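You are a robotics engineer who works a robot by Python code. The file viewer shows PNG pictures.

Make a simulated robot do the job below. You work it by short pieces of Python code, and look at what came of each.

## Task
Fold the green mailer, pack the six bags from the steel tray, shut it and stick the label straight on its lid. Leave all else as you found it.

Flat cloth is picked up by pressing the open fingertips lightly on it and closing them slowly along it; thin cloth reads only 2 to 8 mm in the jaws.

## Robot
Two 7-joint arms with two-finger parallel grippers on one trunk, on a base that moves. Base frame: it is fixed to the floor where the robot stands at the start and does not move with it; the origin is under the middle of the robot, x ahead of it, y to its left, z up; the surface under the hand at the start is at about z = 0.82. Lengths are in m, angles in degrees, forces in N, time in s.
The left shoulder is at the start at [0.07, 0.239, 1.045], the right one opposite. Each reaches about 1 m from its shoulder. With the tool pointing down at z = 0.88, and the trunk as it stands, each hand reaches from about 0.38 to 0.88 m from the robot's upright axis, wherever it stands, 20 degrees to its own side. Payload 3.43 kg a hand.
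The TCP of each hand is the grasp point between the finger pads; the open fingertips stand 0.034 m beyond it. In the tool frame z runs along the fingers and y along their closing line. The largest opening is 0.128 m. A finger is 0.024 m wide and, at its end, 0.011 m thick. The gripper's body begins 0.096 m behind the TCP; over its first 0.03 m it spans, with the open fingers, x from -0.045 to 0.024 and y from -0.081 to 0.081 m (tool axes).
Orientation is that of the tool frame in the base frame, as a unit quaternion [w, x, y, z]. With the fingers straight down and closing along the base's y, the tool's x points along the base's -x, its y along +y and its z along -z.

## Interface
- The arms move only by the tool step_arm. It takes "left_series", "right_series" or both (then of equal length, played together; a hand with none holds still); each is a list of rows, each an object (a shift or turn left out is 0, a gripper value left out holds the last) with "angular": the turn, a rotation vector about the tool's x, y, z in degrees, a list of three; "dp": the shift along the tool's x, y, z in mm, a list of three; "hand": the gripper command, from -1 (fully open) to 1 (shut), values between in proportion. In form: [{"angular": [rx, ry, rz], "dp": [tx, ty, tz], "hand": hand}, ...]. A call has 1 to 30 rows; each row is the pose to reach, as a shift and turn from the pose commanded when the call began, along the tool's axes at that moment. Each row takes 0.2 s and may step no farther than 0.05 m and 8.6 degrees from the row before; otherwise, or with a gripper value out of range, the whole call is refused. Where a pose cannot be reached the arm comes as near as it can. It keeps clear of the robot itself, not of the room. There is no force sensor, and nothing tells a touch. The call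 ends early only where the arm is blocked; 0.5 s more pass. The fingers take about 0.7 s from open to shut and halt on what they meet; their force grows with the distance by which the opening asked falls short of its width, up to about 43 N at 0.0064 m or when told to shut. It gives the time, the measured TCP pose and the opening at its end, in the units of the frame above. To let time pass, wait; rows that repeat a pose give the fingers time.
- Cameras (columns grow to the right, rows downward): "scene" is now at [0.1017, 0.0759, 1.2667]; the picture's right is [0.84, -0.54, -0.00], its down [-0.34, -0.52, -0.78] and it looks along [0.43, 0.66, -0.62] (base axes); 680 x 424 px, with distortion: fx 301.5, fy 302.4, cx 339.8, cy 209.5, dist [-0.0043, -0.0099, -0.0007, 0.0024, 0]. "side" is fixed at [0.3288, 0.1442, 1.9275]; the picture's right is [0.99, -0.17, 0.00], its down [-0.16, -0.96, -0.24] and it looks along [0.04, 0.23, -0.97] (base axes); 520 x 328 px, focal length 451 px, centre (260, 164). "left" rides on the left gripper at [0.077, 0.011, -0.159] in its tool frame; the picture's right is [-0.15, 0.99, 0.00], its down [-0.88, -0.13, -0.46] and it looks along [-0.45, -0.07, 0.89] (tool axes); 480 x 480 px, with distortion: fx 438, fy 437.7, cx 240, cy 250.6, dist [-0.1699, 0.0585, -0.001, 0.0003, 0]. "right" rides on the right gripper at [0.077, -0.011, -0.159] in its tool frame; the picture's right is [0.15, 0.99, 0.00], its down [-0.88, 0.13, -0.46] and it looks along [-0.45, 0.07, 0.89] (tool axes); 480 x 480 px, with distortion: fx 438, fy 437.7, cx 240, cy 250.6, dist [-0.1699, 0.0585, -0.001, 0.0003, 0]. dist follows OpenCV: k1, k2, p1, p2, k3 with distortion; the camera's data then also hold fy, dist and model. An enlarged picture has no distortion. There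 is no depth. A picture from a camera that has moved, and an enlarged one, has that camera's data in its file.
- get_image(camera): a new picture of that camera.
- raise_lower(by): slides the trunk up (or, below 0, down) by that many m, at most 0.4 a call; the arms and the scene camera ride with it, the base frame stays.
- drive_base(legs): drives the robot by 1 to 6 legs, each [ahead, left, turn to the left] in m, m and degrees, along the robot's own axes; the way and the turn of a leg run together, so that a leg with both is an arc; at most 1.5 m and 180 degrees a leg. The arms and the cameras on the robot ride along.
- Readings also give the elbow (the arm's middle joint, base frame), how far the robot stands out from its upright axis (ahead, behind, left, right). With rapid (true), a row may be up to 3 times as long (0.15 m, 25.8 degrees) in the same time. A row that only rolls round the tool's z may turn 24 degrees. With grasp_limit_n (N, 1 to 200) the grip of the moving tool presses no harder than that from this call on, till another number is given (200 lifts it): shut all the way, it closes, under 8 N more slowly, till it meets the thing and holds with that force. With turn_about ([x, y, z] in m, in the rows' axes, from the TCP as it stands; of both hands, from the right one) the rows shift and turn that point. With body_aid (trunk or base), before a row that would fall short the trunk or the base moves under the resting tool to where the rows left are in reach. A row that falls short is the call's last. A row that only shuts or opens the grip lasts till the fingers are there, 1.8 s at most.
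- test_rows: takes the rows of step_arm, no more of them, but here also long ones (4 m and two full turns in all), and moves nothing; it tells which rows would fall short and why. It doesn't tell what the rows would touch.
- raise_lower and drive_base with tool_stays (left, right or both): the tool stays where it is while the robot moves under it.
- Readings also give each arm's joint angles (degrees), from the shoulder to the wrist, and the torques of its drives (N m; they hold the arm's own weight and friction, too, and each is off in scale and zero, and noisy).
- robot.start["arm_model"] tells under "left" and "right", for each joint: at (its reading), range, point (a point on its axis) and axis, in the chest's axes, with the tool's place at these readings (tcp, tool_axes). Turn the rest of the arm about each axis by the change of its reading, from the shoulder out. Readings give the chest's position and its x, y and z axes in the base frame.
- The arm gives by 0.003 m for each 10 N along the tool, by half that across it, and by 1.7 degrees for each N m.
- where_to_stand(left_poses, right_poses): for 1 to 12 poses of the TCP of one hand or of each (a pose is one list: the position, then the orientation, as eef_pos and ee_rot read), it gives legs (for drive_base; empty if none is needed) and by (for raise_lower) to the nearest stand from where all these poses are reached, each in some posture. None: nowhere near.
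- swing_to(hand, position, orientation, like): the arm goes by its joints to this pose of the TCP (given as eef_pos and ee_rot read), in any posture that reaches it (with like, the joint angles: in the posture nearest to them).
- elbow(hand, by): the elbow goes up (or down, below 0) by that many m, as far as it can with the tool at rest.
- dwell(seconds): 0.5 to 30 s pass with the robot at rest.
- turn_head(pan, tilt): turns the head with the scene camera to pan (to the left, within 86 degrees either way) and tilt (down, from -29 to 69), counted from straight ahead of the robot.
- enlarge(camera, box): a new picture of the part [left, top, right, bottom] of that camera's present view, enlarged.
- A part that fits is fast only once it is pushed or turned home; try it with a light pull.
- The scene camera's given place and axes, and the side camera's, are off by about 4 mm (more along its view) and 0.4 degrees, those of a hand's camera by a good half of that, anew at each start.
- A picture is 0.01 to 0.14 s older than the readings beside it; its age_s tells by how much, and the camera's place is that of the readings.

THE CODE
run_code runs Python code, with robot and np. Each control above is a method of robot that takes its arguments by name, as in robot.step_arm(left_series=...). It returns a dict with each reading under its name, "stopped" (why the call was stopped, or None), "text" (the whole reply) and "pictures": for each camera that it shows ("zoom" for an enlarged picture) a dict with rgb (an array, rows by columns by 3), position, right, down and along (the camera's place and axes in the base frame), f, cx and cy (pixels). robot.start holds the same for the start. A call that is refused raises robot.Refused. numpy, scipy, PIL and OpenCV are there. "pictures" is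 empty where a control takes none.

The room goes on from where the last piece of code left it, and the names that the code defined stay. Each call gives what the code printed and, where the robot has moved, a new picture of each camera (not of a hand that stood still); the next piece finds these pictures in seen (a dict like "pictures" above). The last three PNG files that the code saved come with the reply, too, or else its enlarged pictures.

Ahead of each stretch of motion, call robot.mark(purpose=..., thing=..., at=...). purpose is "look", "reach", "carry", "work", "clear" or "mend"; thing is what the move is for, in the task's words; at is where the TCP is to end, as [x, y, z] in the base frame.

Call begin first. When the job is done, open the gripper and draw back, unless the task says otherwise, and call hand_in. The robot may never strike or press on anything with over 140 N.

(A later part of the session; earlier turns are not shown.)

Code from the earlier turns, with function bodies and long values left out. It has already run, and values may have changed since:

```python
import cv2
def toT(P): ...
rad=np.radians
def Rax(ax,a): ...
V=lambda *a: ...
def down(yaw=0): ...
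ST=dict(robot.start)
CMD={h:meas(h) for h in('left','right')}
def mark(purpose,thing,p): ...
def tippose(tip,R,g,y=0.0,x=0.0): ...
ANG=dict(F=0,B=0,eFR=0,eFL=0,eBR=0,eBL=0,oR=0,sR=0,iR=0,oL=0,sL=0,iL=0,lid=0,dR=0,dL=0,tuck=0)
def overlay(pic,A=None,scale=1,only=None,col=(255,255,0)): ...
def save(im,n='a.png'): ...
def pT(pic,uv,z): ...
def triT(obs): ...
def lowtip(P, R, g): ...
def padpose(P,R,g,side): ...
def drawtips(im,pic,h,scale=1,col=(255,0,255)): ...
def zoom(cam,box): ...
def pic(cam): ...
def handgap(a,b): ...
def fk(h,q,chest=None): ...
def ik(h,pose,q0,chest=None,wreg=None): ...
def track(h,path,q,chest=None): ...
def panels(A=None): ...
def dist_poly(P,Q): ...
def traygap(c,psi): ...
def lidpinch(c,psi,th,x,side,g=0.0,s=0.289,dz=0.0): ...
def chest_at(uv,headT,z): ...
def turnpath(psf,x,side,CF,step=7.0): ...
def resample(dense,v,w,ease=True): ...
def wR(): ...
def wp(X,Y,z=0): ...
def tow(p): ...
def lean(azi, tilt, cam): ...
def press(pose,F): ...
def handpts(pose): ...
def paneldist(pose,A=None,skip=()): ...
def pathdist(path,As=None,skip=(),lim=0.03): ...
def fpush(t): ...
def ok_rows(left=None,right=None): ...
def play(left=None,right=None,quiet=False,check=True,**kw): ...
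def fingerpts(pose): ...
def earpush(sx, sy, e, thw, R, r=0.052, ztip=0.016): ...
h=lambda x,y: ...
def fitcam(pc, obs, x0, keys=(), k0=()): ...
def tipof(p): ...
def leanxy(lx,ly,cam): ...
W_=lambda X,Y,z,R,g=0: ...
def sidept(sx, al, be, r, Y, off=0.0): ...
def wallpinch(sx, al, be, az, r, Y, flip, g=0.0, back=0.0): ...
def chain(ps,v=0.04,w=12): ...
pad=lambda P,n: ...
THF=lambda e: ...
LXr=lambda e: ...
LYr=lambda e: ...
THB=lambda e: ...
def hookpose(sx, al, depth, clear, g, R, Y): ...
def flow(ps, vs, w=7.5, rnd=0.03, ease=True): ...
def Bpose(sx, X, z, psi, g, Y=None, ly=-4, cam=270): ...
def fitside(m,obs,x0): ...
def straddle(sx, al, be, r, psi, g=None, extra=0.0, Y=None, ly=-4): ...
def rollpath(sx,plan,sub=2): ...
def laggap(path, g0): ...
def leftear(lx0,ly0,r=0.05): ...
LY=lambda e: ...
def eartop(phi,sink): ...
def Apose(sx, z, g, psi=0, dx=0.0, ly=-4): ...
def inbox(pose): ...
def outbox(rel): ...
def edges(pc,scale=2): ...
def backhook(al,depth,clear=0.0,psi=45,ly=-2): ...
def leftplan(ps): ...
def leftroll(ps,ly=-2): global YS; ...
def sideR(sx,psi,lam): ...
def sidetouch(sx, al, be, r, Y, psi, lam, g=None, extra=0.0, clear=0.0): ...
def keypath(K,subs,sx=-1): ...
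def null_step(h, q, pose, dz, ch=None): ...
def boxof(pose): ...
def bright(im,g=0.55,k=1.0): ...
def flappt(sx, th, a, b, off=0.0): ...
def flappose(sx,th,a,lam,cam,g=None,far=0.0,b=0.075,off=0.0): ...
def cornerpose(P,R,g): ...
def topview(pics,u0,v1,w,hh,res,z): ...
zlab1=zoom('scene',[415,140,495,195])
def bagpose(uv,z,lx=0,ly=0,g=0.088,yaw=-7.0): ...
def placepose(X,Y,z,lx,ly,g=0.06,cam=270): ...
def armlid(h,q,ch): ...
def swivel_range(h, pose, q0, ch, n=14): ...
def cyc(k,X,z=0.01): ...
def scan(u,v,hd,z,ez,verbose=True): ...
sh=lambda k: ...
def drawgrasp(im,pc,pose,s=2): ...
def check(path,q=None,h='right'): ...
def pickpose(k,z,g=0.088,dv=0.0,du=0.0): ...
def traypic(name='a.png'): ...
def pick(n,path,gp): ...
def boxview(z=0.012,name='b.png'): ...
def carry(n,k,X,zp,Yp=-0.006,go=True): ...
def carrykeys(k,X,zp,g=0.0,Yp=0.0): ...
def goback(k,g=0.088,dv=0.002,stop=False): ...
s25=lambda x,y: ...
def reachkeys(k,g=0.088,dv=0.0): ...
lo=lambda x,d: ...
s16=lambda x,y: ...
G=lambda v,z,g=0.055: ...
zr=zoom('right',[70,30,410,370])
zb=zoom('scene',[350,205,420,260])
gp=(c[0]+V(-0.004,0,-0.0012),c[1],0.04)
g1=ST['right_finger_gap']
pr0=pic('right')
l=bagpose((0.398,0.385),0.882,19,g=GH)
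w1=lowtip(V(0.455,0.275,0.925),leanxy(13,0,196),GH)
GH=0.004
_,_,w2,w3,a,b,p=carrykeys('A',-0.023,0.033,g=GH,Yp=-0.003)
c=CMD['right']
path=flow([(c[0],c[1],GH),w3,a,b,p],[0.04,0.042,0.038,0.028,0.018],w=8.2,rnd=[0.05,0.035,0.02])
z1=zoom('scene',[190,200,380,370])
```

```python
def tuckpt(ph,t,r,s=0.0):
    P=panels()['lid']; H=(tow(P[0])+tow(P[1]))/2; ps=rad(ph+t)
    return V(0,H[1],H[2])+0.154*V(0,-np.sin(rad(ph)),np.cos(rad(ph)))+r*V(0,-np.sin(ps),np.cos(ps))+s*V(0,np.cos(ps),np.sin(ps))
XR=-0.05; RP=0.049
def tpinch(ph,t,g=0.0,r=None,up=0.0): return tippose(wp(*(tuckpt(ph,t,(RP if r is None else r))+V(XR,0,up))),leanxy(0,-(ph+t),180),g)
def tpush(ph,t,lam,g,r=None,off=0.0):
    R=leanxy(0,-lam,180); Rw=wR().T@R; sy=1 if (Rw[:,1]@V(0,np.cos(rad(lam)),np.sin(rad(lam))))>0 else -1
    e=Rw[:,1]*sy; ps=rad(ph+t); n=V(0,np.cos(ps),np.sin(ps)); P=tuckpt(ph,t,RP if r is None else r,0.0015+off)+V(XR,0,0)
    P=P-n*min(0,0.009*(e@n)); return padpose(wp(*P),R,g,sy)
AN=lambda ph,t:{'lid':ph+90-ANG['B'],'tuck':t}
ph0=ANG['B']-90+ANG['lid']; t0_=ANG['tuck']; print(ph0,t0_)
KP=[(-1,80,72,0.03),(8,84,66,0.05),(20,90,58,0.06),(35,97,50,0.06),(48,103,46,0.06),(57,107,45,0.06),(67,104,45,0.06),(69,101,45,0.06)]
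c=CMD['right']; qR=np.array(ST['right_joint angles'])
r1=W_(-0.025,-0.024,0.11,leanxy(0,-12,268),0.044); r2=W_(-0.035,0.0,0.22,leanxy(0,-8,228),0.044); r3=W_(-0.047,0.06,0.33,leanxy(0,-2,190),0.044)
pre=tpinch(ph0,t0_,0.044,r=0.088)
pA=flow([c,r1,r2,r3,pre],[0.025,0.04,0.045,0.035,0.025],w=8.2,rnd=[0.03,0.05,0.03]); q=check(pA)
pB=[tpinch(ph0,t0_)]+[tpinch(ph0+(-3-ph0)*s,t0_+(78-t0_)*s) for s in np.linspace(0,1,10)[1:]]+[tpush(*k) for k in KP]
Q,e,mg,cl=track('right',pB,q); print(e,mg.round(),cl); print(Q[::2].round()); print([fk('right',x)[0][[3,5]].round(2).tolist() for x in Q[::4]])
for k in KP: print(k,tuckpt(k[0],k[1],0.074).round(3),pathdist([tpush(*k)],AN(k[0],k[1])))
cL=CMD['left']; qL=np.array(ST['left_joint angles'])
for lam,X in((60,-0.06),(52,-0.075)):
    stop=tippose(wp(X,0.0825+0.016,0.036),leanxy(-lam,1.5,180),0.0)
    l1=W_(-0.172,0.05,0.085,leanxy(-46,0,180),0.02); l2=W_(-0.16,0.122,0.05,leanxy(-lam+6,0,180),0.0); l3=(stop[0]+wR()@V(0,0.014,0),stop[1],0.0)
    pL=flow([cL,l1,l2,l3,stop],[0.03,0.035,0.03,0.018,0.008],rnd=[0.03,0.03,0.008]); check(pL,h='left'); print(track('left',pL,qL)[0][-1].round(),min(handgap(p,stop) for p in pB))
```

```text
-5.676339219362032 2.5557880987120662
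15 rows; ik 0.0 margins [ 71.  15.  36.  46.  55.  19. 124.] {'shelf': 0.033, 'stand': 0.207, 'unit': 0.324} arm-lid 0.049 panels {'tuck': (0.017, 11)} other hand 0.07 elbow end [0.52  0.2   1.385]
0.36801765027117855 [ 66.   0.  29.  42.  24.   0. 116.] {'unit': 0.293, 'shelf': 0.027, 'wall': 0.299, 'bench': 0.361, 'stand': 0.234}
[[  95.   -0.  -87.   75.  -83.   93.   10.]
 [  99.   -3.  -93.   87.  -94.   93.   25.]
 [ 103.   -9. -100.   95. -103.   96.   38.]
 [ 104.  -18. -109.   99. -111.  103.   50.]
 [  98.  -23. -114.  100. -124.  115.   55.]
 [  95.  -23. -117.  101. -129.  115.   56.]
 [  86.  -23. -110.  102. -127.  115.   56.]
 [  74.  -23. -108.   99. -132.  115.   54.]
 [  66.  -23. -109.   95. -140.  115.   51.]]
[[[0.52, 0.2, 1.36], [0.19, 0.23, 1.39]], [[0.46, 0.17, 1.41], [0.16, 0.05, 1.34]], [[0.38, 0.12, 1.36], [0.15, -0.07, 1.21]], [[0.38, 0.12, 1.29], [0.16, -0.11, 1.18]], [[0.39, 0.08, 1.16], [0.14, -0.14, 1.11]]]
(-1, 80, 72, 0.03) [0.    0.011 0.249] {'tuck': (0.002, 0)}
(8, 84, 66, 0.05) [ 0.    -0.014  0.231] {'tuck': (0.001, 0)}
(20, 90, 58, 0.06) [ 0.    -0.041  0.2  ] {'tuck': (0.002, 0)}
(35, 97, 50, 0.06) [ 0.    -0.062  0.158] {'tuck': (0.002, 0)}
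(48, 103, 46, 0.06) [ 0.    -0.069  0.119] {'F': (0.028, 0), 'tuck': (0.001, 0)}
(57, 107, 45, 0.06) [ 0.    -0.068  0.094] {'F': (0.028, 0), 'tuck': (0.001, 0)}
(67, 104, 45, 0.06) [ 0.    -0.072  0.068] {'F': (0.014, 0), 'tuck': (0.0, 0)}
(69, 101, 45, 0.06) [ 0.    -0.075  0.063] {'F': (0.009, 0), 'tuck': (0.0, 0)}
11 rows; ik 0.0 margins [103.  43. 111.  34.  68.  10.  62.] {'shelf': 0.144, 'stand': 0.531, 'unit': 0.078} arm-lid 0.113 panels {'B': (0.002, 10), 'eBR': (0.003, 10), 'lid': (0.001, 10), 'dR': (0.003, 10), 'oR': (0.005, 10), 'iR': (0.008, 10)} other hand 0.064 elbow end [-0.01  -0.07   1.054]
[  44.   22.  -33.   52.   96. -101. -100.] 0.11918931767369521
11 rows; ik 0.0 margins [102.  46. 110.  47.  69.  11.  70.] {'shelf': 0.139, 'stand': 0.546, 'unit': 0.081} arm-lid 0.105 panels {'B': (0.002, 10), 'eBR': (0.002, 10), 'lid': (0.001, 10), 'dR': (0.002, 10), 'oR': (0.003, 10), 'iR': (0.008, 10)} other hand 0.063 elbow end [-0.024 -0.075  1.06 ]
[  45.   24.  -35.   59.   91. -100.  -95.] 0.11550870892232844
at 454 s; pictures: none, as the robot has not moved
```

```python
def tR(lam,be): return wR()@Rax([1,0,0],lam)@Rax([0,1,0],be)@down(-90)
print(np.round(wR().T@tR(40,0)-wR().T@leanxy(0,-40,180),3).max(), np.round(wR().T@tR(40,30),2))
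BE=40
def deep(R,be): return R[:,0]*(-0.011)*min(1,be/10)    # tip centre -> the deeper (right) corner
def tpinch(ph,t,g=0.0,r=None,up=0.0,be=None):
    be=BE if be is None else be; R=tR(ph+t,be)
    return tippose(wp(*(tuckpt(ph,t,(RP if r is None else r))+V(XR,0,up)))-deep(R,be),R,g)
def tpush(ph,t,lam,g,r=None,off=0.0,be=None):
    be=BE if be is None else be; R=tR(lam,be); Rw=wR().T@R; sy=1 if (Rw[:,1]@V(0,np.cos(rad(lam)),np.sin(rad(lam))))>0 else -1
    e=Rw[:,1]*sy; ps=rad(ph+t); n=V(0,np.cos(ps),np.sin(ps)); P=tuckpt(ph,t,RP if r is None else r,0.0015+off)+V(XR,0,0)
    P=P-n*min(0,0.009*(e@n)); return padpose(wp(*P)-deep(R,be),R,g,sy)
RP=0.047
for BE in(30,40,50):
    r1=W_(-0.02,-0.024,0.11,leanxy(4,-12,266),0.044); r2=W_(-0.03,0.0,0.22,leanxy(BE*0.45,-8,228),0.044); r3=W_(-0.04,0.06,0.33,leanxy(BE*0.9,-2,190),0.044)
    pre=tpinch(ph0,t0_,0.044,r=0.088)
    pA=flow([c,r1,r2,r3,pre],[0.025,0.04,0.045,0.035,0.025],w=8.2,rnd=[0.03,0.05,0.03]); q=check(pA)
    pB=[tpinch(ph0,t0_)]+[tpinch(ph0+(-3-ph0)*s,t0_+(78-t0_)*s) for s in np.linspace(0,1,10)[1:]]+[tpush(*k) for k in KP]
    Q,e,mg,cl=track('right',pB,q); print(BE,round(e,3),mg.round(),cl); print(Q[::4].round()); print([fk('right',x)[0][[3,5]].round(2).tolist() for x in Q[::4]])
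    print([pathdist([tpush(*k)],AN(k[0],k[1])) for k in KP[3:]], pathdist([pB[0]]))
```

```text
0.0 [[-0.87 -0.   -0.5 ]
 [-0.32  0.77  0.56]
 [ 0.38  0.64 -0.66]]
15 rows; ik 0.0 margins [ 79.  16.  36.  35.  54.  32. 125.] {'shelf': 0.042, 'stand': 0.173, 'unit': 0.355} arm-lid 0.049 panels {} other hand 0.073 elbow end [0.637 0.228 1.312]
30 0.0 [ 76.   3.  22.  23.   6.   0. 108.] {'unit': 0.382, 'shelf': 0.037, 'wall': 0.312, 'bench': 0.368, 'stand': 0.152}
[[  84.   16.  -77.  100. -101.   73.   19.]
 [  90.    6.  -93.  118. -133.   87.   40.]
 [  91.  -11. -115.  120. -158.  111.   48.]
 [  85.  -19. -119.  118. -154.  112.   58.]
 [  73.  -20. -123.  112. -157.  105.   64.]]
[[[0.64, 0.23, 1.29], [0.31, 0.21, 1.36]], [[0.57, 0.22, 1.33], [0.28, 0.04, 1.31]], [[0.45, 0.17, 1.32], [0.26, -0.07, 1.18]], [[0.41, 0.14, 1.28], [0.25, -0.13, 1.15]], [[0.4, 0.11, 1.2], [0.25, -0.16, 1.08]]]
[{'tuck': (0.001, 0)}, {'F': (0.028, 0), 'tuck': (0.0, 0)}, {'F': (0.027, 0), 'tuck': (0.0, 0)}, {'F': (0.016, 0), 'lid': (0.027, 0), 'tuck': (0.0, 0)}, {'F': (0.011, 0), 'lid': (0.028, 0), 'tuck': (0.0, 0)}] {'tuck': (0.0, 0)}
16 rows; ik 0.0 margins [ 80.  16.  36.  30.  54.  33. 125.] {'shelf': 0.042, 'stand': 0.138, 'unit': 0.355} arm-lid 0.049 panels {} other hand 0.072 elbow end [0.673 0.227 1.277]
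40 0.0 [70.  1. 14. 17.  0.  7. 96.] {'unit': 0.383, 'shelf': 0.041, 'wall': 0.316, 'bench': 0.369, 'stand': 0.116}
[[  78.   20.  -74.  107. -108.   65.   21.]
 [  83.   12.  -89.  124. -144.   83.   35.]
 [ 100.  -11. -125.  125. -162.  102.   60.]
 [  91.  -18. -126.  124. -160.  106.   67.]
 [  80.  -21. -132.  117. -164.   99.   75.]]
[[[0.68, 0.22, 1.25], [0.35, 0.2, 1.33]], [[0.61, 0.22, 1.27], [0.32, 0.05, 1.29]], [[0.46, 0.17, 1.38], [0.31, -0.05, 1.17]], [[0.41, 0.14, 1.32], [0.3, -0.12, 1.13]], [[0.4, 0.12, 1.23], [0.29, -0.15, 1.06]]]
[{'tuck': (0.001, 0)}, {'F': (0.028, 0), 'tuck': (0.0, 0)}, {'F': (0.027, 0), 'lid': (0.029, 0), 'tuck': (0.0, 0)}, {'F': (0.016, 0), 'lid': (0.026, 0), 'tuck': (0.0, 0)}, {'F': (0.011, 0), 'lid': (0.026, 0), 'tuck': (0.0, 0)}] {'tuck': (0.0, 0)}
16 rows; ik 0.0 margins [ 81.  16.  36.  25.  50.  34. 125.] {'shelf': 0.043, 'stand': 0.102, 'unit': 0.355} arm-lid 0.049 panels {} other hand 0.073 elbow end [0.705 0.219 1.238]
50 0.283 [47.  0.  4. 14.  0. 15. 75.] {'unit': 0.388, 'shelf': 0.045, 'wall': 0.32, 'bench': 0.375, 'stand': 0.079}
[[  72.   24.  -72.  112. -115.   58.   22.]
 [  74.   17.  -84.  127. -154.   76.   29.]
 [ 116.  -23. -142.  128. -164.   92.   87.]
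 [ 101.  -23. -136.  127. -164.   99.   81.]
 [  85.  -23. -136.  120. -164.   94.   82.]]
[[[0.71, 0.21, 1.21], [0.38, 0.19, 1.3]], [[0.66, 0.21, 1.21], [0.36, 0.06, 1.26]], [[0.39, 0.1, 1.47], [0.34, -0.04, 1.17]], [[0.39, 0.12, 1.37], [0.33, -0.1, 1.13]], [[0.39, 0.12, 1.27], [0.31, -0.14, 1.07]]]
[{'tuck': (0.001, 0)}, {'F': (0.028, 0), 'tuck': (0.0, 0)}, {'F': (0.027, 0), 'lid': (0.028, 0), 'tuck': (0.0, 0)}, {'F': (0.016, 0), 'lid': (0.025, 0), 'tuck': (0.0, 0)}, {'F': (0.011, 0), 'lid': (0.025, 0), 'tuck': (0.0, 0)}] {'tuck': (0.0, 0)}
at 454 s; pictures: none, as the robot has not moved
```

```python
zlab2=zoom('scene',[570,215,660,280]); save(cv2.resize(zlab2['rgb'],None,fx=2,fy=2,interpolation=cv2.INTER_CUBIC),'a.png')
im=cv2.resize(zlab1['rgb'],None,fx=2,fy=2,interpolation=cv2.INTER_CUBIC)
for z in (0.9,0.92,0.94): print(z,[pT(zlab1,h(*x),z).round(3).ravel()[:2].tolist() for x in[(440,237),(908,205),(1056,406),(564,444)]])
print([pT(zlab1,h(*x),0.832).round(3).ravel()[:2].tolist() for x in[(231,450),(403,767),(850,728)]])
```

```text
0.9 [[0.984, 0.528], [1.096, 0.521], [1.094, 0.446], [0.981, 0.452]]
0.92 [[0.969, 0.503], [1.077, 0.496], [1.075, 0.423], [0.965, 0.429]]
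0.94 [[0.953, 0.477], [1.058, 0.471], [1.056, 0.4], [0.95, 0.406]]
[[0.953, 0.541], [0.95, 0.426], [1.055, 0.421]]
at 457 s; pictures: a.png
```

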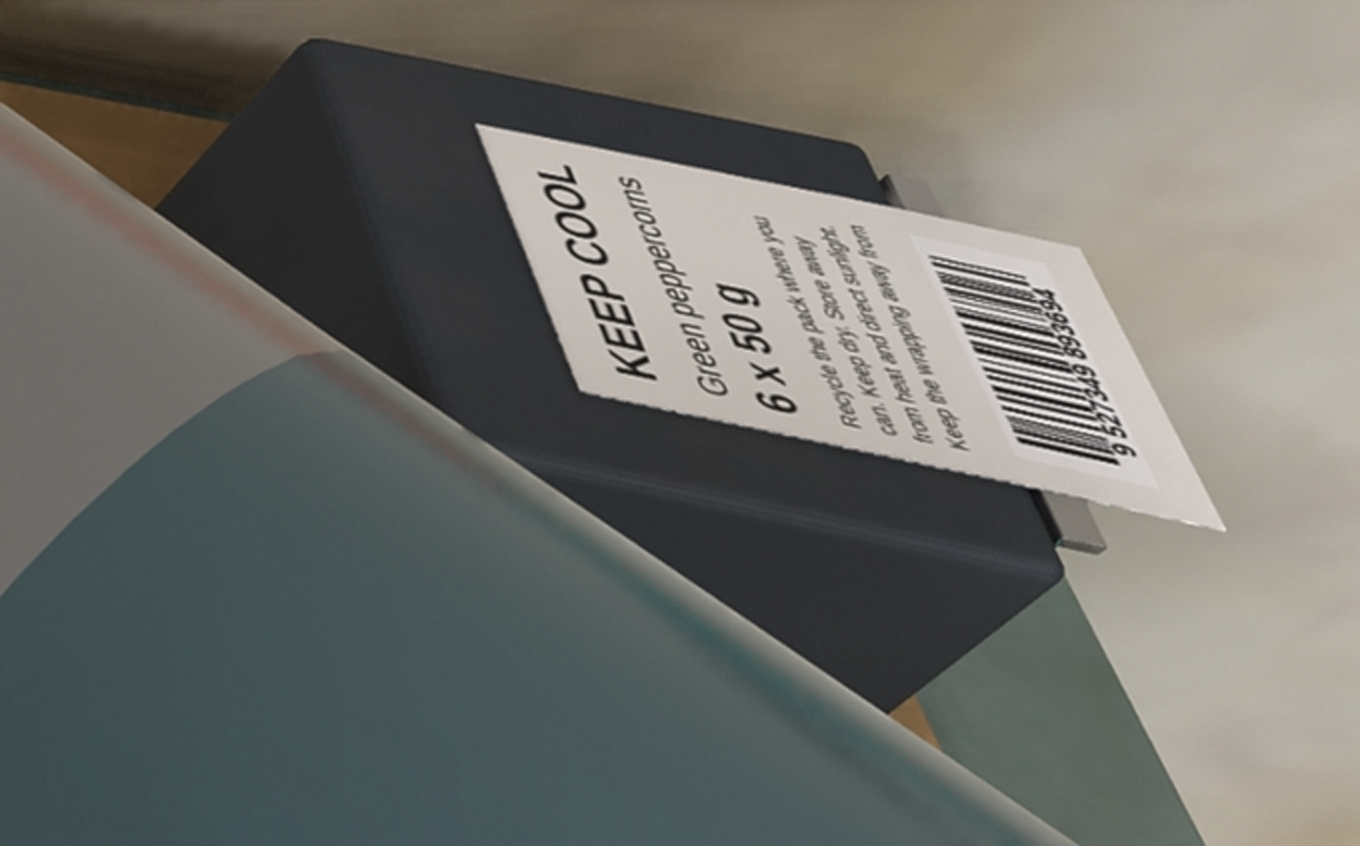

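```python
for n,(a_,b_) in dict(tl=((440,237),(475,124)),tr=((908,205),(1080,247)),br=((1056,406),(1225,530)),bl=((564,444),(581,391)),bar=((972,455),(1106,550))).items():
    print(n,*triT([(zlab1,h(*a_)),(zlab2,h(*b_))]))
for z in(0.9,0.905,0.91): print(z,pT(zlab1,h(480,527),z).round(3),pT(zlab1,h(947,484),z).round(3))
x,y,hd0=ST['robot x, y, heading']; b0=toT([x,y,0])[:2]; hd0-=23
qR=np.array(ST['right_joint angles']); qL=np.array(ST['left_joint angles']); cL=CMD['left']
def closeplan(be,xr):
    global BE,XR; BE=be; XR=xr
    r1=W_(-0.02,-0.024,0.11,leanxy(4,-12,266),0.044); r2=W_(xr*0.6,0.0,0.22,leanxy(BE*0.45,-8,228),0.044); r3=W_(xr+0.005,0.06,0.33,leanxy(BE*0.9,-2,190),0.044)
    pB=[tpinch(ph0,t0_)]+[tpinch(ph0+(-3-ph0)*s,t0_+(78-t0_)*s) for s in np.linspace(0,1,7)[1:]]+[tpush(*k) for k in KP]
    return r1,chain([r1,r2,r3],0.05,15)+pB
stop=tippose(wp(-0.06,0.0825+0.016,0.036),leanxy(-60,1.5,180),0.0)
l1=W_(-0.172,0.05,0.085,leanxy(-46,0,180),0.02); l2=W_(-0.16,0.122,0.05,leanxy(-54,0,180),0.0); pL=chain([cL,l1,l2,stop],0.05,15)
res=[]
for (u,v,hd) in [(0.46,-0.38,0),(0.46,-0.41,-10),(0.48,-0.42,-20),(0.52,-0.40,-10),(0.52,-0.42,-20),(0.58,-0.38,-10),(0.58,-0.40,-20),(0.65,-0.36,-10)]:
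  for z in(1.24,1.327):
    for be,xr in((15,-0.04),(30,-0.04),(40,-0.02)):
        r1,pR=closeplan(be,xr); qr=track('right',[r1],qR)[0][-1]; ql=qL.copy()
        for s in np.linspace(0,1,6)[1:]:
            ch=chest_at(b0+(V(u,v)-b0)*s,hd0+(hd-hd0)*s,1.327+(z-1.327)*s); qr,_=ik('right',r1,qr,ch); ql,_=ik('left',cL,ql,ch)
        Q,e,mg,cl=track('right',pR,qr,ch); Q2,e2,mg2,cl2=track('left',pL,ql,ch)
        res.append((min(mg.min(),mg2.min()+3,cl['stand']*300,cl['shelf']*400)-100*(e+e2),(u,v,hd,z,be,xr),mg.round().astype(int),cl['stand'],cl['shelf'],mg2.round().astype(int)))
res.sort(key=lambda r:-r[0])
for r in res[:14]: print(round(r[0],1),*r[1:])
```

```text
tl [0.9837 0.5276 0.8989] [0.0013 0.0013]
tr [1.0957 0.5207 0.8997] [0.0008 0.0008]
br [1.0936 0.4457 0.8989] [0.0009 0.0009]
bl [0.9795 0.4496 0.9006] [0.001 0.001]
bar [1.0672 0.4328 0.8996] [0.0004 0.0004]
0.9 [[0.951 0.428 0.9  ]] [[1.057 0.424 0.9  ]]
0.905 [[0.948 0.422 0.905]] [[1.053 0.419 0.905]]
0.91 [[0.944 0.417 0.91 ]] [[1.048 0.413 0.91 ]]
-0.0 (0.46, -0.38, 0, 1.24, 30, -0.04) [ 67   0  33  30   6  16 122] 0.128 0.039 [ 99  62 120  46  58   7  73]
-0.1 (0.46, -0.38, 0, 1.24, 40, -0.02) [ 58   0  24  21   0  26 107] 0.073 0.046 [ 99  62 120  46  58   7  73]
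-5.8 (0.46, -0.38, 0, 1.327, 30, -0.04) [ 76   0  25  35   0  16 123] 0.149 0.039 [ 93  58 118  30  63  10  59]
-17.3 (0.46, -0.38, 0, 1.327, 40, -0.02) [ 65   0  18  27   0  25 107] 0.099 0.046 [ 93  58 118  30  63  10  59]
-19.2 (0.46, -0.38, 0, 1.327, 15, -0.04) [ 70   0  36  43   0   5 122] 0.179 0.033 [ 93  58 118  30  63  10  59]
-23.3 (0.46, -0.38, 0, 1.24, 15, -0.04) [ 59   0  46  37   0   0 121] 0.165 0.033 [ 99  62 120  46  58   7  73]
-29.1 (0.46, -0.41, -10, 1.24, 40, -0.02) [ 60   0  29  29   0  29 112] 0.089 0.046 [ 82  74 123  46  47   9  71]
-34.2 (0.46, -0.41, -10, 1.327, 30, -0.04) [ 79   0  33  41   0  28 111] 0.146 0.039 [ 78  67 122  31  54  11  58]
-35.4 (0.46, -0.41, -10, 1.327, 40, -0.02) [ 64   0  24  34   0  31 111] 0.091 0.046 [ 78  67 122  31  54  11  58]
-47.2 (0.46, -0.41, -10, 1.24, 30, -0.04) [ 74   0  40  36   0  19 113] 0.124 0.039 [ 82  74 123  46  47   9  71]
-72.1 (0.46, -0.41, -10, 1.327, 15, -0.04) [ 68   0  43  44   0  18 111] 0.148 0.015 [ 78  67 122  31  54  11  58]
-84.5 (0.46, -0.41, -10, 1.24, 15, -0.04) [ 53   0  46  38   0  12 114] 0.123 0.018 [ 82  74 123  46  47   9  71]
-122.3 (0.52, -0.4, -10, 1.24, 40, -0.02) [ 70   0  40  37   0  32 122] 0.077 0.046 [ 78  70 122  33  44   3  61]
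-127.8 (0.52, -0.4, -10, 1.327, 40, -0.02) [ 74   0  30  41   0  28 118] 0.105 0.046 [ 77  68 124  15  51   5  46]
at 457 s; pictures: none, as the robot has not moved
```

```python
def tR2(lam,be,cam): return wR()@Rax([1,0,0],lam)@Rax([0,1,0],be)@down(cam-270)
def deep2(R,be,cam): 
    s=np.sign(be)*min(1,abs(be)/10); return R[:,0]*(-0.011 if cam==180 else 0.011)*s
TK=dict(X=0.05,be=-30,cam=180)
def tpinch(ph,t,g=0.0,r=None,up=0.0):
    R=tR2(ph+t,TK['be'],TK['cam']); return tippose(wp(*(tuckpt(ph,t,(RP if r is None else r))+V(TK['X'],0,up)))-deep2(R,TK['be'],TK['cam']),R,g)
def tpush(ph,t,lam,g,r=None,off=0.0):
    R=tR2(lam,TK['be'],TK['cam']); Rw=wR().T@R; sy=1 if (Rw[:,1]@V(0,np.cos(rad(lam)),np.sin(rad(lam))))>0 else -1
    e=Rw[:,1]*sy; ps=rad(ph+t); n=V(0,np.cos(ps),np.sin(ps)); P=tuckpt(ph,t,RP if r is None else r,0.0015+off)+V(TK['X'],0,0)
    P=P-n*min(0,0.009*(e@n)); return padpose(wp(*P)-deep2(R,TK['be'],TK['cam']),R,g,sy)
def tuckpath(): return [tpinch(ph0,t0_,r=0.088),tpinch(ph0,t0_)]+[tpinch(ph0+(-3-ph0)*s,t0_+(78-t0_)*s) for s in np.linspace(0,1,7)[1:]]+[tpush(*k) for k in KP]
def drive_q(h,pose,q,u,v,hd,z):
    for s in np.linspace(0,1,6)[1:]:
        ch=chest_at(b0+(V(u,v)-b0)*s,hd0+(hd-hd0)*s,1.327+(z-1.327)*s); q,_=ik(h,pose,q,ch)
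    return q,ch
res=[]
for (u,v,hd) in [(b0[0],b0[1],hd0),(0.47,-0.40,15),(0.5,-0.42,10),(0.55,-0.40,10),(0.55,-0.45,0),(0.62,-0.40,0)]:
    ql,ch=drive_q('left',cL,qL,u,v,hd,1.327)
    for be in(-15,-30,-42):
        for X in(0.0,0.05):
            TK.update(X=X,be=be,cam=180); tp=tuckpath(); mid=W_(-0.19,0.0,0.25,leanxy(-35,0,180),0.04)
            Q,e,mg,cl=track('left',chain([cL,mid,tp[0]],0.06,15)+tp,ql,ch)
            res.append((mg.min()-100*e,(round(u,2),round(v,2),hd,be,X),mg.round().astype(int),'min|q6|',np.abs(Q[:,5]).min().round(),cl['shelf'],cl['unit'],Q[-1].round().astype(int),fk('left',Q[-1],ch)[0][[3,5]].round(2).tolist()))
res.sort(key=lambda r:-r[0])
for r in res[:16]: print(round(r[0],1),*r[1:])
print([ (round(r[0],1),r[1],r[2]) for r in res if r[1][1]==round(b0[1],2)])
```

```text
1.5 (np.float64(0.45), np.float64(-0.33), 15.0, -42, 0.05) [ 56  43 109   5  63   2  64] min|q6| 49.0 0.027 0.073 [ -10   45  -19  133   74  -54 -100] [[-0.07, -0.42, 1.02], [0.06, -0.11, 1.05]]
1.5 (np.float64(0.45), np.float64(-0.33), 15.0, -42, 0.0) [ 54  47 110  10  62   2  55] min|q6| 54.0 0.018 0.073 [ -12   44  -10  128   84  -59 -109] [[-0.07, -0.43, 1.02], [0.01, -0.1, 1.05]]
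1.2 (np.float64(0.45), np.float64(-0.33), 15.0, -30, 0.0) [ 55  45 105   1  64   2  80] min|q6| 41.0 0.022 0.073 [-11  52 -21 137  59 -48 -86] [[-0.11, -0.43, 1.05], [0.05, -0.13, 1.07]]
-0.0 (0.5, -0.42, 10, -30, 0.05) [ 64  45 105   9  69   0  81] min|q6| 38.0 0.03 0.073 [ -2  51 -23 130  60 -48 -82] [[-0.07, -0.43, 1.05], [0.1, -0.14, 1.07]]
-0.0 (0.55, -0.4, 10, -15, 0.0) [64 53 95  6 67  0 76] min|q6| 29.0 0.032 0.073 [ -2  70 -33 134  35 -36 -54] [[-0.09, -0.42, 1.16], [0.11, -0.16, 1.09]]
-0.0 (0.47, -0.4, 15, -30, 0.05) [ 70  37 103   7  70   0  84] min|q6| 42.0 0.03 0.073 [  4  46 -31 132  55 -53 -80] [[-0.08, -0.42, 1.02], [0.1, -0.14, 1.07]]
-0.0 (0.62, -0.4, 0, -42, 0.0) [ 23  70 107  33  33   0  20] min|q6| 45.0 0.018 0.073 [ -40   64   16  106  126  -49 -144] [[-0.01, -0.42, 1.17], [0.01, -0.1, 1.05]]
-0.0 (0.62, -0.4, 0, -15, 0.0) [92 47 57 10 63  0 65] min|q6| 13.0 0.032 0.073 [ 33  95 -88 129 -30 -14  19] [[-0.05, -0.33, 1.33], [0.11, -0.16, 1.09]]
-0.0 (0.5, -0.42, 10, -15, 0.0) [72 47 95  4 70  0 82] min|q6| 37.0 0.032 0.073 [  6  61 -39 135  31 -46 -52] [[-0.12, -0.41, 1.11], [0.11, -0.16, 1.09]]
-0.0 (0.55, -0.4, 10, -15, 0.05) [67 50 95  0 67  0 76] min|q6| 37.0 0.04 0.073 [  1  64 -38 138  27 -44 -49] [[-0.07, -0.41, 1.12], [0.16, -0.17, 1.09]]
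-0.0 (0.47, -0.4, 15, -42, 0.0) [ 67  41 109  21  68   0  51] min|q6| 57.0 0.018 0.073 [   1   41  -15  118   85  -63 -109] [[-0.06, -0.43, 1.0], [0.01, -0.1, 1.05]]
-0.0 (0.5, -0.42, 10, -42, 0.0) [ 62  49 110  24  66   0  47] min|q6| 57.0 0.018 0.073 [  -4   45   -7  116   91  -61 -113] [[-0.05, -0.44, 1.02], [0.01, -0.1, 1.05]]
-0.0 (0.62, -0.4, 0, -15, 0.05) [ 55  48 100   3  62   0  65] min|q6| 24.0 0.04 0.073 [-11  92 -46 135 -23 -24  12] [[-0.05, -0.31, 1.32], [0.16, -0.17, 1.09]]
-0.0 (0.47, -0.4, 15, -15, 0.0) [78 39 94  2 70  0 86] min|q6| 43.0 0.032 0.073 [ 12  54 -46 137  29 -53 -54] [[-0.12, -0.4, 1.07], [0.11, -0.16, 1.09]]
-0.0 (0.47, -0.4, 15, -42, 0.05) [ 67  39 108  16  68   0  58] min|q6| 53.0 0.027 0.073 [   1   40  -21  123   78  -59 -102] [[-0.05, -0.43, 1.0], [0.06, -0.11, 1.05]]
-0.0 (0.5, -0.42, 10, -42, 0.05) [ 62  46 110  18  66   0  54] min|q6| 52.0 0.027 0.073 [  -4   45  -13  121   84  -57 -106] [[-0.04, -0.43, 1.02], [0.06, -0.11, 1.05]]
[(np.float64(1.5), (np.float64(0.45), np.float64(-0.33), 15.0, -42, 0.05), array([ 56,  43, 109,   5,  63,   2,  64])), (np.float64(1.5), (np.float64(0.45), np.float64(-0.33), 15.0, -42, 0.0), array([ 54,  47, 110,  10,  62,   2,  55])), (np.float64(1.2), (np.float64(0.45), np.float64(-0.33), 15.0, -30, 0.0), array([ 55,  45, 105,   1,  64,   2,  80])), (np.float64(-13.0), (np.float64(0.45), np.float64(-0.33), 15.0, -30, 0.05), array([72, 41, 92,  0, 64,  2, 92])), (np.float64(-35.8), (np.float64(0.45), np.float64(-0.33), 15.0, -15, 0.0), array([88, 44, 29,  0, 64,  0, 94])), (np.float64(-52.2), (np.float64(0.45), np.float64(-0.33), 15.0, -15, 0.05), array([96, 39, 26,  0, 64,  0, 94]))]
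at 457 s; pictures: none, as the robot has not moved
```

```python
cR=CMD['right']; cL=CMD['left']
stopR=tippose(wp(0.055,0.0825+0.016,0.036),leanxy(60,1.5,180),0.0)
t=tipof(cR); a=W_(t[0]+0.004,-0.028,0.112,leanxy(2,-12,270),cR[2]); w3=W_(0.15,-0.055,0.118,leanxy(8,-4,250),0.03); w2=W_(0.215,0.05,0.10,leanxy(25,0,215),0.01)
w4=W_(0.17,0.128,0.055,leanxy(47,0,188),0.0); w5=(stopR[0]+wR()@V(0.004,0.014,0),stopR[1],0.0)
pRs=flow([cR,a,w3,w2,w4,w5,stopR],[0.028,0.04,0.045,0.04,0.035,0.018,0.008],w=8.2,rnd=[0.03,0.05,0.04,0.04,0.008]); q=check(pRs); print(q.round())
ok_rows(right=pRs)
for be,X,lam0 in((-45,0.035,10),(-48,0.04,15)):
    TK.update(X=X,be=be,cam=180)
    R0=tR2(lam0,be,180); C=tuckpt(ph0,t0_,RP)+V(X,0,0)
    pin0=tippose(wp(*C)-deep2(R0,be,180),R0,0.04); pre=(pin0[0]+wR()@V(-0.02,-0.008,0.042),R0,0.04)
    m1=W_(-0.19,-0.03,0.2,leanxy(-42,-8,180),0.04); m2=(pre[0]+wR()@V(-0.09,-0.03,0.005),R0,0.04)
    pLs=flow([cL,m1,m2,pre],[0.035,0.045,0.04,0.025],rnd=[0.06,0.05]); q=check(pLs,h='left'); print(q.round())
    tp=[pin0]+[tpinch(ph0+(-3-ph0)*s,(lam0-ph0)+(78-lam0+ph0)*s) for s in np.linspace(0,1,8)]+[tpush(*k) for k in KP]
    Q,e,mg,cl=track('left',tp,q); print(round(e,3),mg.round(),cl); print(Q[::2].round()); print([fk('left',x)[0][[3,5]].round(2).tolist() for x in Q[::4]])
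    print([pathdist([tpush(*k)],AN(k[0],k[1])) for k in KP], pathdist([pin0]), min(handgap(p,stopR) for p in tp))
    try: ok_rows(left=pLs[::2]+[pre]+tp); print('in reach')
    except Exception as ex: print(ex)
```

```text
21 rows; ik 0.0 margins [ 83.  16.  36.   6.  29.  33. 124.] {'shelf': 0.064, 'stand': -0.04, 'unit': 0.355} arm-lid 0.05 panels {'B': (0.002, 20), 'eBL': (0.003, 20), 'lid': (0.001, 20), 'dL': (0.002, 20), 'oL': (0.003, 20), 'iL': (0.008, 20)} other hand 0.073 elbow end [0.842 0.11  1.086]
[  46.   40.  -83.  108. -135.   20.    8.]
11 rows; ik 0.0 margins [101.  51. 114.  42.  59.  11.  90.] {'shelf': 0.055, 'stand': 0.452, 'unit': 0.065} arm-lid 0.158 panels {} other hand 0.051 elbow end [-0.061 -0.04   1.142]
[ 58.  28. -33. 102.  99. -99. -53.]
0.0 [ 56.  49. 112.   9.  68.  19.  57.] {'unit': 0.153, 'shelf': 0.051, 'wall': 0.326, 'bench': 0.386, 'stand': 0.427}
[[  54.   26.  -35.  102.   95.  -96.  -55.]
 [  49.   30.  -31.  111.   93.  -91.  -58.]
 [  37.   34.  -25.  123.   86.  -80.  -70.]
 [  23.   35.  -19.  129.   82.  -67.  -88.]
 [  10.   34.  -14.  128.   85.  -53. -115.]
 [   5.   38.  -14.  132.   84.  -56. -109.]
 [  -1.   44.  -14.  135.   83.  -60.  -98.]
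 [  -6.   44.  -15.  132.   83.  -60. -102.]
 [ -10.   44.  -15.  129.   83.  -58. -107.]]
[[[-0.05, -0.05, 1.12], [0.08, 0.2, 1.31]], [[-0.08, -0.15, 1.05], [0.06, 0.08, 1.26]], [[-0.04, -0.3, 0.98], [0.05, -0.01, 1.13]], [[-0.08, -0.37, 1.01], [0.04, -0.08, 1.12]], [[-0.07, -0.42, 1.01], [0.03, -0.1, 1.05]]]
[{'tuck': (0.001, 0)}, {'tuck': (0.001, 0)}, {'tuck': (0.001, 0)}, {'tuck': (0.001, 0)}, {'F': (0.028, 0), 'tuck': (0.0, 0)}, {'F': (0.027, 0), 'lid': (0.028, 0), 'tuck': (0.0, 0)}, {'F': (0.016, 0), 'lid': (0.025, 0), 'tuck': (0.0, 0)}, {'F': (0.011, 0), 'lid': (0.026, 0), 'tuck': (0.0, 0)}] {'tuck': (0.014, 0)} 0.13125421394925205
left hand would fall short: row 11, 12, 13, 14, 15, 16, 17, 18, 19, 20, 21, 22, 23, 24 (row 11: the arm would meet the other arm; short by 0.009 m and 5.0 degrees; another posture of the arm reaches the last pose; with body_aid the robot looks for a place from which the rows are in reach)
11 rows; ik 0.0 margins [101.  51. 116.  40.  59.  12.  90.] {'shelf': 0.062, 'stand': 0.447, 'unit': 0.065} arm-lid 0.156 panels {} other hand 0.048 elbow end [-0.064 -0.054  1.127]
[ 55.  28. -31. 104.  99. -96. -57.]
0.0 [ 57.  50. 114.  11.  68.  22.  54.] {'unit': 0.157, 'shelf': 0.059, 'wall': 0.332, 'bench': 0.387, 'stand': 0.423}
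[[  51.   27.  -33.  104.   95.  -93.  -59.]
 [  45.   30.  -29.  113.   93.  -88.  -63.]
 [  34.   33.  -24.  122.   88.  -78.  -75.]
 [  22.   34.  -18.  127.   85.  -67.  -93.]
 [  10.   32.  -13.  127.   89.  -57. -118.]
 [   5.   36.  -13.  130.   88.  -59. -112.]
 [  -1.   42.  -13.  133.   87.  -63. -101.]
 [  -6.   42.  -14.  130.   86.  -62. -105.]
 [  -9.   42.  -14.  127.   86.  -61. -110.]]
[[[-0.05, -0.06, 1.1], [0.07, 0.19, 1.3]], [[-0.07, -0.16, 1.04], [0.06, 0.08, 1.25]], [[-0.03, -0.29, 0.97], [0.04, -0.0, 1.13]], [[-0.07, -0.37, 1.0], [0.03, -0.07, 1.11]], [[-0.06, -0.42, 1.0], [0.03, -0.09, 1.04]]]
[{'tuck': (0.001, 0)}, {'tuck': (0.001, 0)}, {'tuck': (0.001, 0)}, {'tuck': (0.001, 0)}, {'F': (0.028, 0), 'tuck': (0.0, 0)}, {'F': (0.027, 0), 'lid': (0.028, 0), 'tuck': (0.0, 0)}, {'F': (0.016, 0), 'lid': (0.025, 0), 'tuck': (0.0, 0)}, {'F': (0.011, 0), 'lid': (0.026, 0), 'tuck': (0.0, 0)}] {'tuck': (0.012, 0)} 0.12837452276859854
left hand would fall short: row 11, 12, 13, 14, 15, 16, 17, 18, 19, 20, 21, 22, 23, 24 (row 11: the arm would meet the other arm; short by 0.013 m and 9.0 degrees; another posture of the arm reaches the last pose; with body_aid the robot looks for a place from which the rows are in reach)
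at 462 s; pictures: scene, side
```

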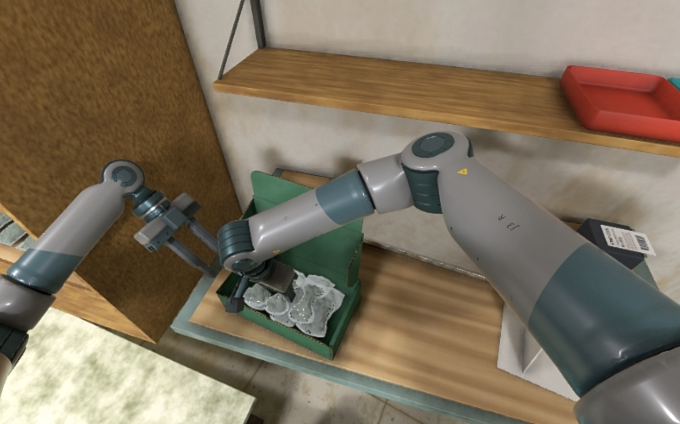

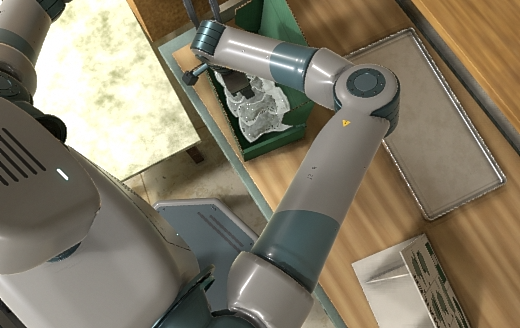

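```python
def backstop(lx,ly,camR,X,z=0.05):
    R=leanxy(lx,ly,camR); p=tippose(wp(X,0.12,z),R,0.0); F=tow(fingerpts(p)); m=(np.abs(F[:,0])<0.142)&(F[:,2]<0.085)
    d=F[m,1]-(0.0805+F[m,2]*0.03); i=d.argmin()
    return (p[0]-wR()@V(0,d[i],0),R,0.0),F[m][i]
res=[]
for lx,ly in((30,15),(35,22),(42,20),(25,25),(20,30),(45,28),(35,32)):
    for camR in(180,160,140):
        for X in(0.06,0.08):
            s,ct=backstop(lx,ly,camR,X)
            w2=W_(0.225,0.04,0.11,leanxy(lx*0.4,ly*0.15,222),0.01); w4=W_(0.185,0.135,0.07,leanxy(lx*0.8,ly*0.7,camR+12),0.0); w5=(s[0]+wR()@V(0.004,0.016,0),s[1],0.0)
            P_=chain([cR,a,w3,w2,w4,w5,s],0.05,14); Q,e,mg,cl=track('right',P_,qR); pd=pathdist(P_,skip=('B','eBL','oL','iL','base'),lim=0.1)
            m=min(v[0] for k,v in pd.items() if k in('lid','dL','tuck'))
            res.append((min(cl['stand'],cl['shelf'],m*2.2,mg.min()/150),(lx,ly,camR,X),ct.round(3),cl['stand'],cl['shelf'],m,mg.round().astype(int)))
res.sort(key=lambda r:-r[0])
for r in res[:12]: print(round(r[0],3),*r[1:])
```

```text
0.023 (45, 28, 180, 0.06) [0.07  0.109 0.046] 0.023 0.065 0.011 [ 82  16  38   8  49  32 126]
0.023 (45, 28, 180, 0.08) [0.09  0.109 0.046] 0.023 0.065 0.014 [ 82  16  38   8  49  32 126]
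0.022 (35, 32, 180, 0.08) [0.092 0.109 0.049] 0.042 0.059 0.01 [ 82  16  38   8  49  32 126]
0.022 (35, 32, 160, 0.08) [0.089 0.107 0.053] 0.04 0.059 0.01 [ 82  16  38   8  49  32 126]
0.019 (45, 28, 160, 0.08) [0.088 0.106 0.051] 0.019 0.065 0.012 [ 82  16  38   8  49  32 126]
0.018 (42, 20, 180, 0.08) [0.09  0.109 0.045] 0.032 0.065 0.008 [ 82  16  38   8  49  32 126]
0.018 (35, 32, 140, 0.06) [0.065 0.106 0.057] 0.036 0.059 0.008 [ 82  16  38   8  49  32 126]
0.018 (35, 32, 140, 0.08) [0.085 0.106 0.057] 0.038 0.059 0.008 [ 82  16  38   8  49  32 126]
0.017 (45, 28, 140, 0.08) [0.085 0.106 0.055] 0.017 0.065 0.013 [ 82  16  38   8  49  32 126]
0.015 (35, 22, 180, 0.08) [0.091 0.109 0.047] 0.047 0.065 0.007 [ 82  16  38   8  49  32 126]
0.013 (45, 28, 160, 0.06) [0.068 0.106 0.051] 0.019 0.065 0.006 [ 82  16  38   8  49  32 126]
0.007 (42, 20, 160, 0.08) [0.087 0.106 0.049] 0.029 0.065 0.003 [ 82  16  38   8  49  32 126]
at 462 s; pictures: none, as the robot has not moved
```

```python
lx,ly=33,32; stopR,ct=backstop(lx,ly,180,0.072,z=0.052); stopR=(stopR[0]+wR()@V(0,0.0015,0),stopR[1],0.0)
w2=W_(0.228,0.04,0.11,leanxy(lx*0.4,ly*0.15,222),0.01); w4=W_(0.19,0.14,0.075,leanxy(lx*0.8,ly*0.7,192),0.0); w5=(stopR[0]+wR()@V(0.006,0.018,0),stopR[1],0.0)
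pRs=flow([cR,a,w3,w2,w4,w5,stopR],[0.028,0.04,0.045,0.04,0.035,0.018,0.008],w=8.2,rnd=[0.03,0.05,0.04,0.04,0.008]); q=check(pRs); print(q.round())
for p in pRs[8:]: print(tipof(p).round(3),pathdist([p],lim=0.022))
be,X,lam0=-48,0.052,14; TK.update(X=X,be=be,cam=180)
R0=tR2(lam0,be,180); C=tuckpt(ph0,t0_,RP)+V(X,0,0)
pin0=tippose(wp(*C)-deep2(R0,be,180),R0,0.04); pre=(pin0[0]+wR()@V(-0.02,-0.008,0.042),R0,0.04)
m1=W_(-0.19,-0.03,0.2,leanxy(-42,-8,180),0.04); m2=(pre[0]+wR()@V(-0.09,-0.03,0.008),R0,0.04)
pLs=flow([cL,m1,m2,pre],[0.035,0.045,0.04,0.025],rnd=[0.06,0.05]); q=check(pLs,h='left')
pLs2=[cL]*(len(pRs)-len(pLs))+pLs
print(min(handgap(x,y) for x,y in zip(pLs2,pRs))); ok_rows(pLs2,pRs)
```

```text
21 rows; ik 0.0 margins [ 83.  16.  36.   8.  50.  33. 124.] {'shelf': 0.053, 'stand': 0.044, 'unit': 0.355} arm-lid 0.05 panels {'B': (0.003, 20), 'lid': (0.001, 20), 'dL': (0.001, 20)} other hand 0.073 elbow end [0.766 0.188 1.169]
[ 66.  32. -91.  88. -66.  52. -27.]
[0.2   0.006 0.117] {}
[0.216 0.03  0.114] {}
[0.22  0.053 0.109] {}
[0.215 0.074 0.103] {}
[0.207 0.095 0.097] {}
[0.198 0.116 0.09 ] {}
[0.181 0.13  0.082] {}
[0.15  0.13  0.072] {}
[0.121 0.123 0.064] {}
[0.099 0.117 0.058] {}
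[0.082 0.113 0.053] {'B': (0.021, 0), 'lid': (0.02, 0), 'dL': (0.02, 0)}
[0.074 0.099 0.052] {'B': (0.007, 0), 'lid': (0.006, 0), 'dL': (0.006, 0)}
[0.072 0.094 0.052] {'B': (0.003, 0), 'lid': (0.001, 0), 'dL': (0.001, 0)}
11 rows; ik 0.0 margins [101.  50. 116.  40.  59.  12.  90.] {'shelf': 0.062, 'stand': 0.435, 'unit': 0.066} arm-lid 0.151 panels {} other hand 0.046 elbow end [-0.058 -0.048  1.127]
0.07169225044931238
at 466 s; pictures: scene, side
```

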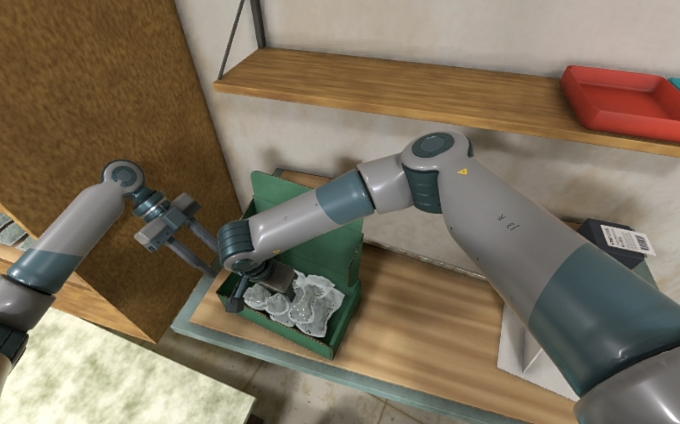

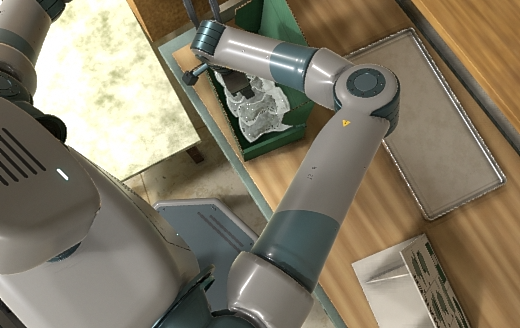

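```python
def bodydist(pose,names=('lid','dL','tuck','oL'),A=None):
    t,R,g=pose; pts=np.array([t+R@V(x,y,z) for x in(-.024,0,.024) for y in np.linspace(-.081,.081,28) for z in(-.096,-.11,-.125,-.15)]+[t+R@V(-.045,y,z) for y in(-.018,.018) for z in(-.096,-.125,-.15)]+[t+R@V(.083+dx_,dy_,-.172+dz_) for dx_ in(-.02,.02) for dy_ in(-.03,.02) for dz_ in(-.02,.02)])
    global handpts; keep=handpts; handpts=lambda p:(pts,np.zeros(len(pts)))
    try: d=paneldist(pose,A)
    finally: handpts=keep
    return min(d[n] for n in names)
res=[]
for lx,ly in((33,32),(36,34),(33,38),(38,28),(28,38)):
    for camR in(180,160,140):
        for X in(0.075,0.09,0.1):
            s,ct=backstop(lx,ly,camR,X,z=0.052)
            w2=W_(0.228,0.04,0.11,leanxy(lx*0.4,ly*0.15,222),0.01); w4=W_(0.19,0.14,0.075,leanxy(lx*0.8,ly*0.7,camR+12),0.0); w5=(s[0]+wR()@V(0.004,0.016,0),s[1],0.0)
            Q,e,mg,cl=track('right',chain([cR,a,w3,w2,w4,w5,s],0.05,14),qR); res.append(((lx,ly,camR,X),round(ct[0],3),cl['stand'],cl['shelf'],round(bodydist(s),3)))
for r in sorted([r for r in res if r[4]>=0.013 and r[2]>=0.034],key=lambda r:r[1]-r[2])[:10]: print(r)
```

```text
((28, 38, 140, 0.075), np.float64(0.08), 0.044, 0.04, 0.022)
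((28, 38, 160, 0.075), np.float64(0.084), 0.044, 0.041, 0.014)
((28, 38, 180, 0.075), np.float64(0.087), 0.046, 0.04, 0.015)
((33, 38, 140, 0.075), np.float64(0.08), 0.038, 0.046, 0.022)
((33, 38, 160, 0.075), np.float64(0.084), 0.038, 0.047, 0.021)
((33, 38, 180, 0.075), np.float64(0.087), 0.04, 0.048, 0.015)
((36, 34, 160, 0.075), np.float64(0.084), 0.037, 0.053, 0.013)
((28, 38, 140, 0.09), np.float64(0.095), 0.046, 0.04, 0.022)
((33, 32, 160, 0.09), np.float64(0.099), 0.046, 0.049, 0.013)
((28, 38, 160, 0.09), np.float64(0.099), 0.046, 0.041, 0.022)
at 466 s; pictures: none, as the robot has not moved
```

```python
lx,ly,camR=30,38,165; stopR,ct=backstop(lx,ly,camR,0.075,z=0.052); stopR=(stopR[0]+wR()@V(0,0.0015,0),stopR[1],0.0)
w2=W_(0.228,0.04,0.11,leanxy(lx*0.4,ly*0.15,218),0.01); w4=W_(0.19,0.14,0.075,leanxy(lx*0.8,ly*0.68,camR+14),0.0); w5=(stopR[0]+wR()@V(0.006,0.018,0),stopR[1],0.0)
pRs=flow([cR,a,w3,w2,w4,w5,stopR],[0.028,0.04,0.045,0.04,0.035,0.018,0.008],w=8.2,rnd=[0.03,0.05,0.04,0.04,0.008]); q=check(pRs); print(min(bodydist(p) for p in pRs))
pLs2=[cL]*(len(pRs)-len(pLs))+pLs
mark('reach','green mailer: tuck flap (right hand backs the box)',pre[0])
play(left=pLs2,right=pRs,grasp_limit_n=200)
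pl=pic('left'); z1=zoom('scene',[170,130,450,370]); z2=zoom('side',[190,0,400,200])
save(drawtips(bright(overlay(pl,scale=2,only=['tuck','lid','F']),0.8),pl,'left',2),'a.png'); save(overlay(z1,scale=2,only=['dR','dL','lid','F','tuck']),'b.png'); save(overlay(z2,scale=2,only=['dR','dL','lid','F','tuck']),'c.png')
```

```text
23 rows; ik 0.0 margins [ 83.  16.  36.   9.  51.  33. 124.] {'shelf': 0.045, 'stand': 0.039, 'unit': 0.355} arm-lid 0.05 panels {'B': (0.003, 22), 'lid': (0.018, 22)} other hand 0.072 elbow end [0.748 0.19  1.164]
0.020673201429997044
left p [0.2446 0.1887 1.1881] err mm [ 0.1 -2.6 -0. ] rot err [ 0.  -0.1  0. ] gap 0.0404 elbow [-0.072 -0.056  1.137] q [56.1, 29.7, -34.2, 105.8, 100.7, -92.4, -54.8]
right p [0.328  0.2098 0.909 ] err mm [ 2.7 -0.5 -0.6] rot err [ 0.  -0.1  0.2] gap 0.0 elbow [0.75  0.187 1.168] q [65.4, 29.4, -90.3, 82.3, -60.2, 59.2, -15.9]
at 472 s; pictures: scene, right, left, side, a.png, b.png, c.png
```

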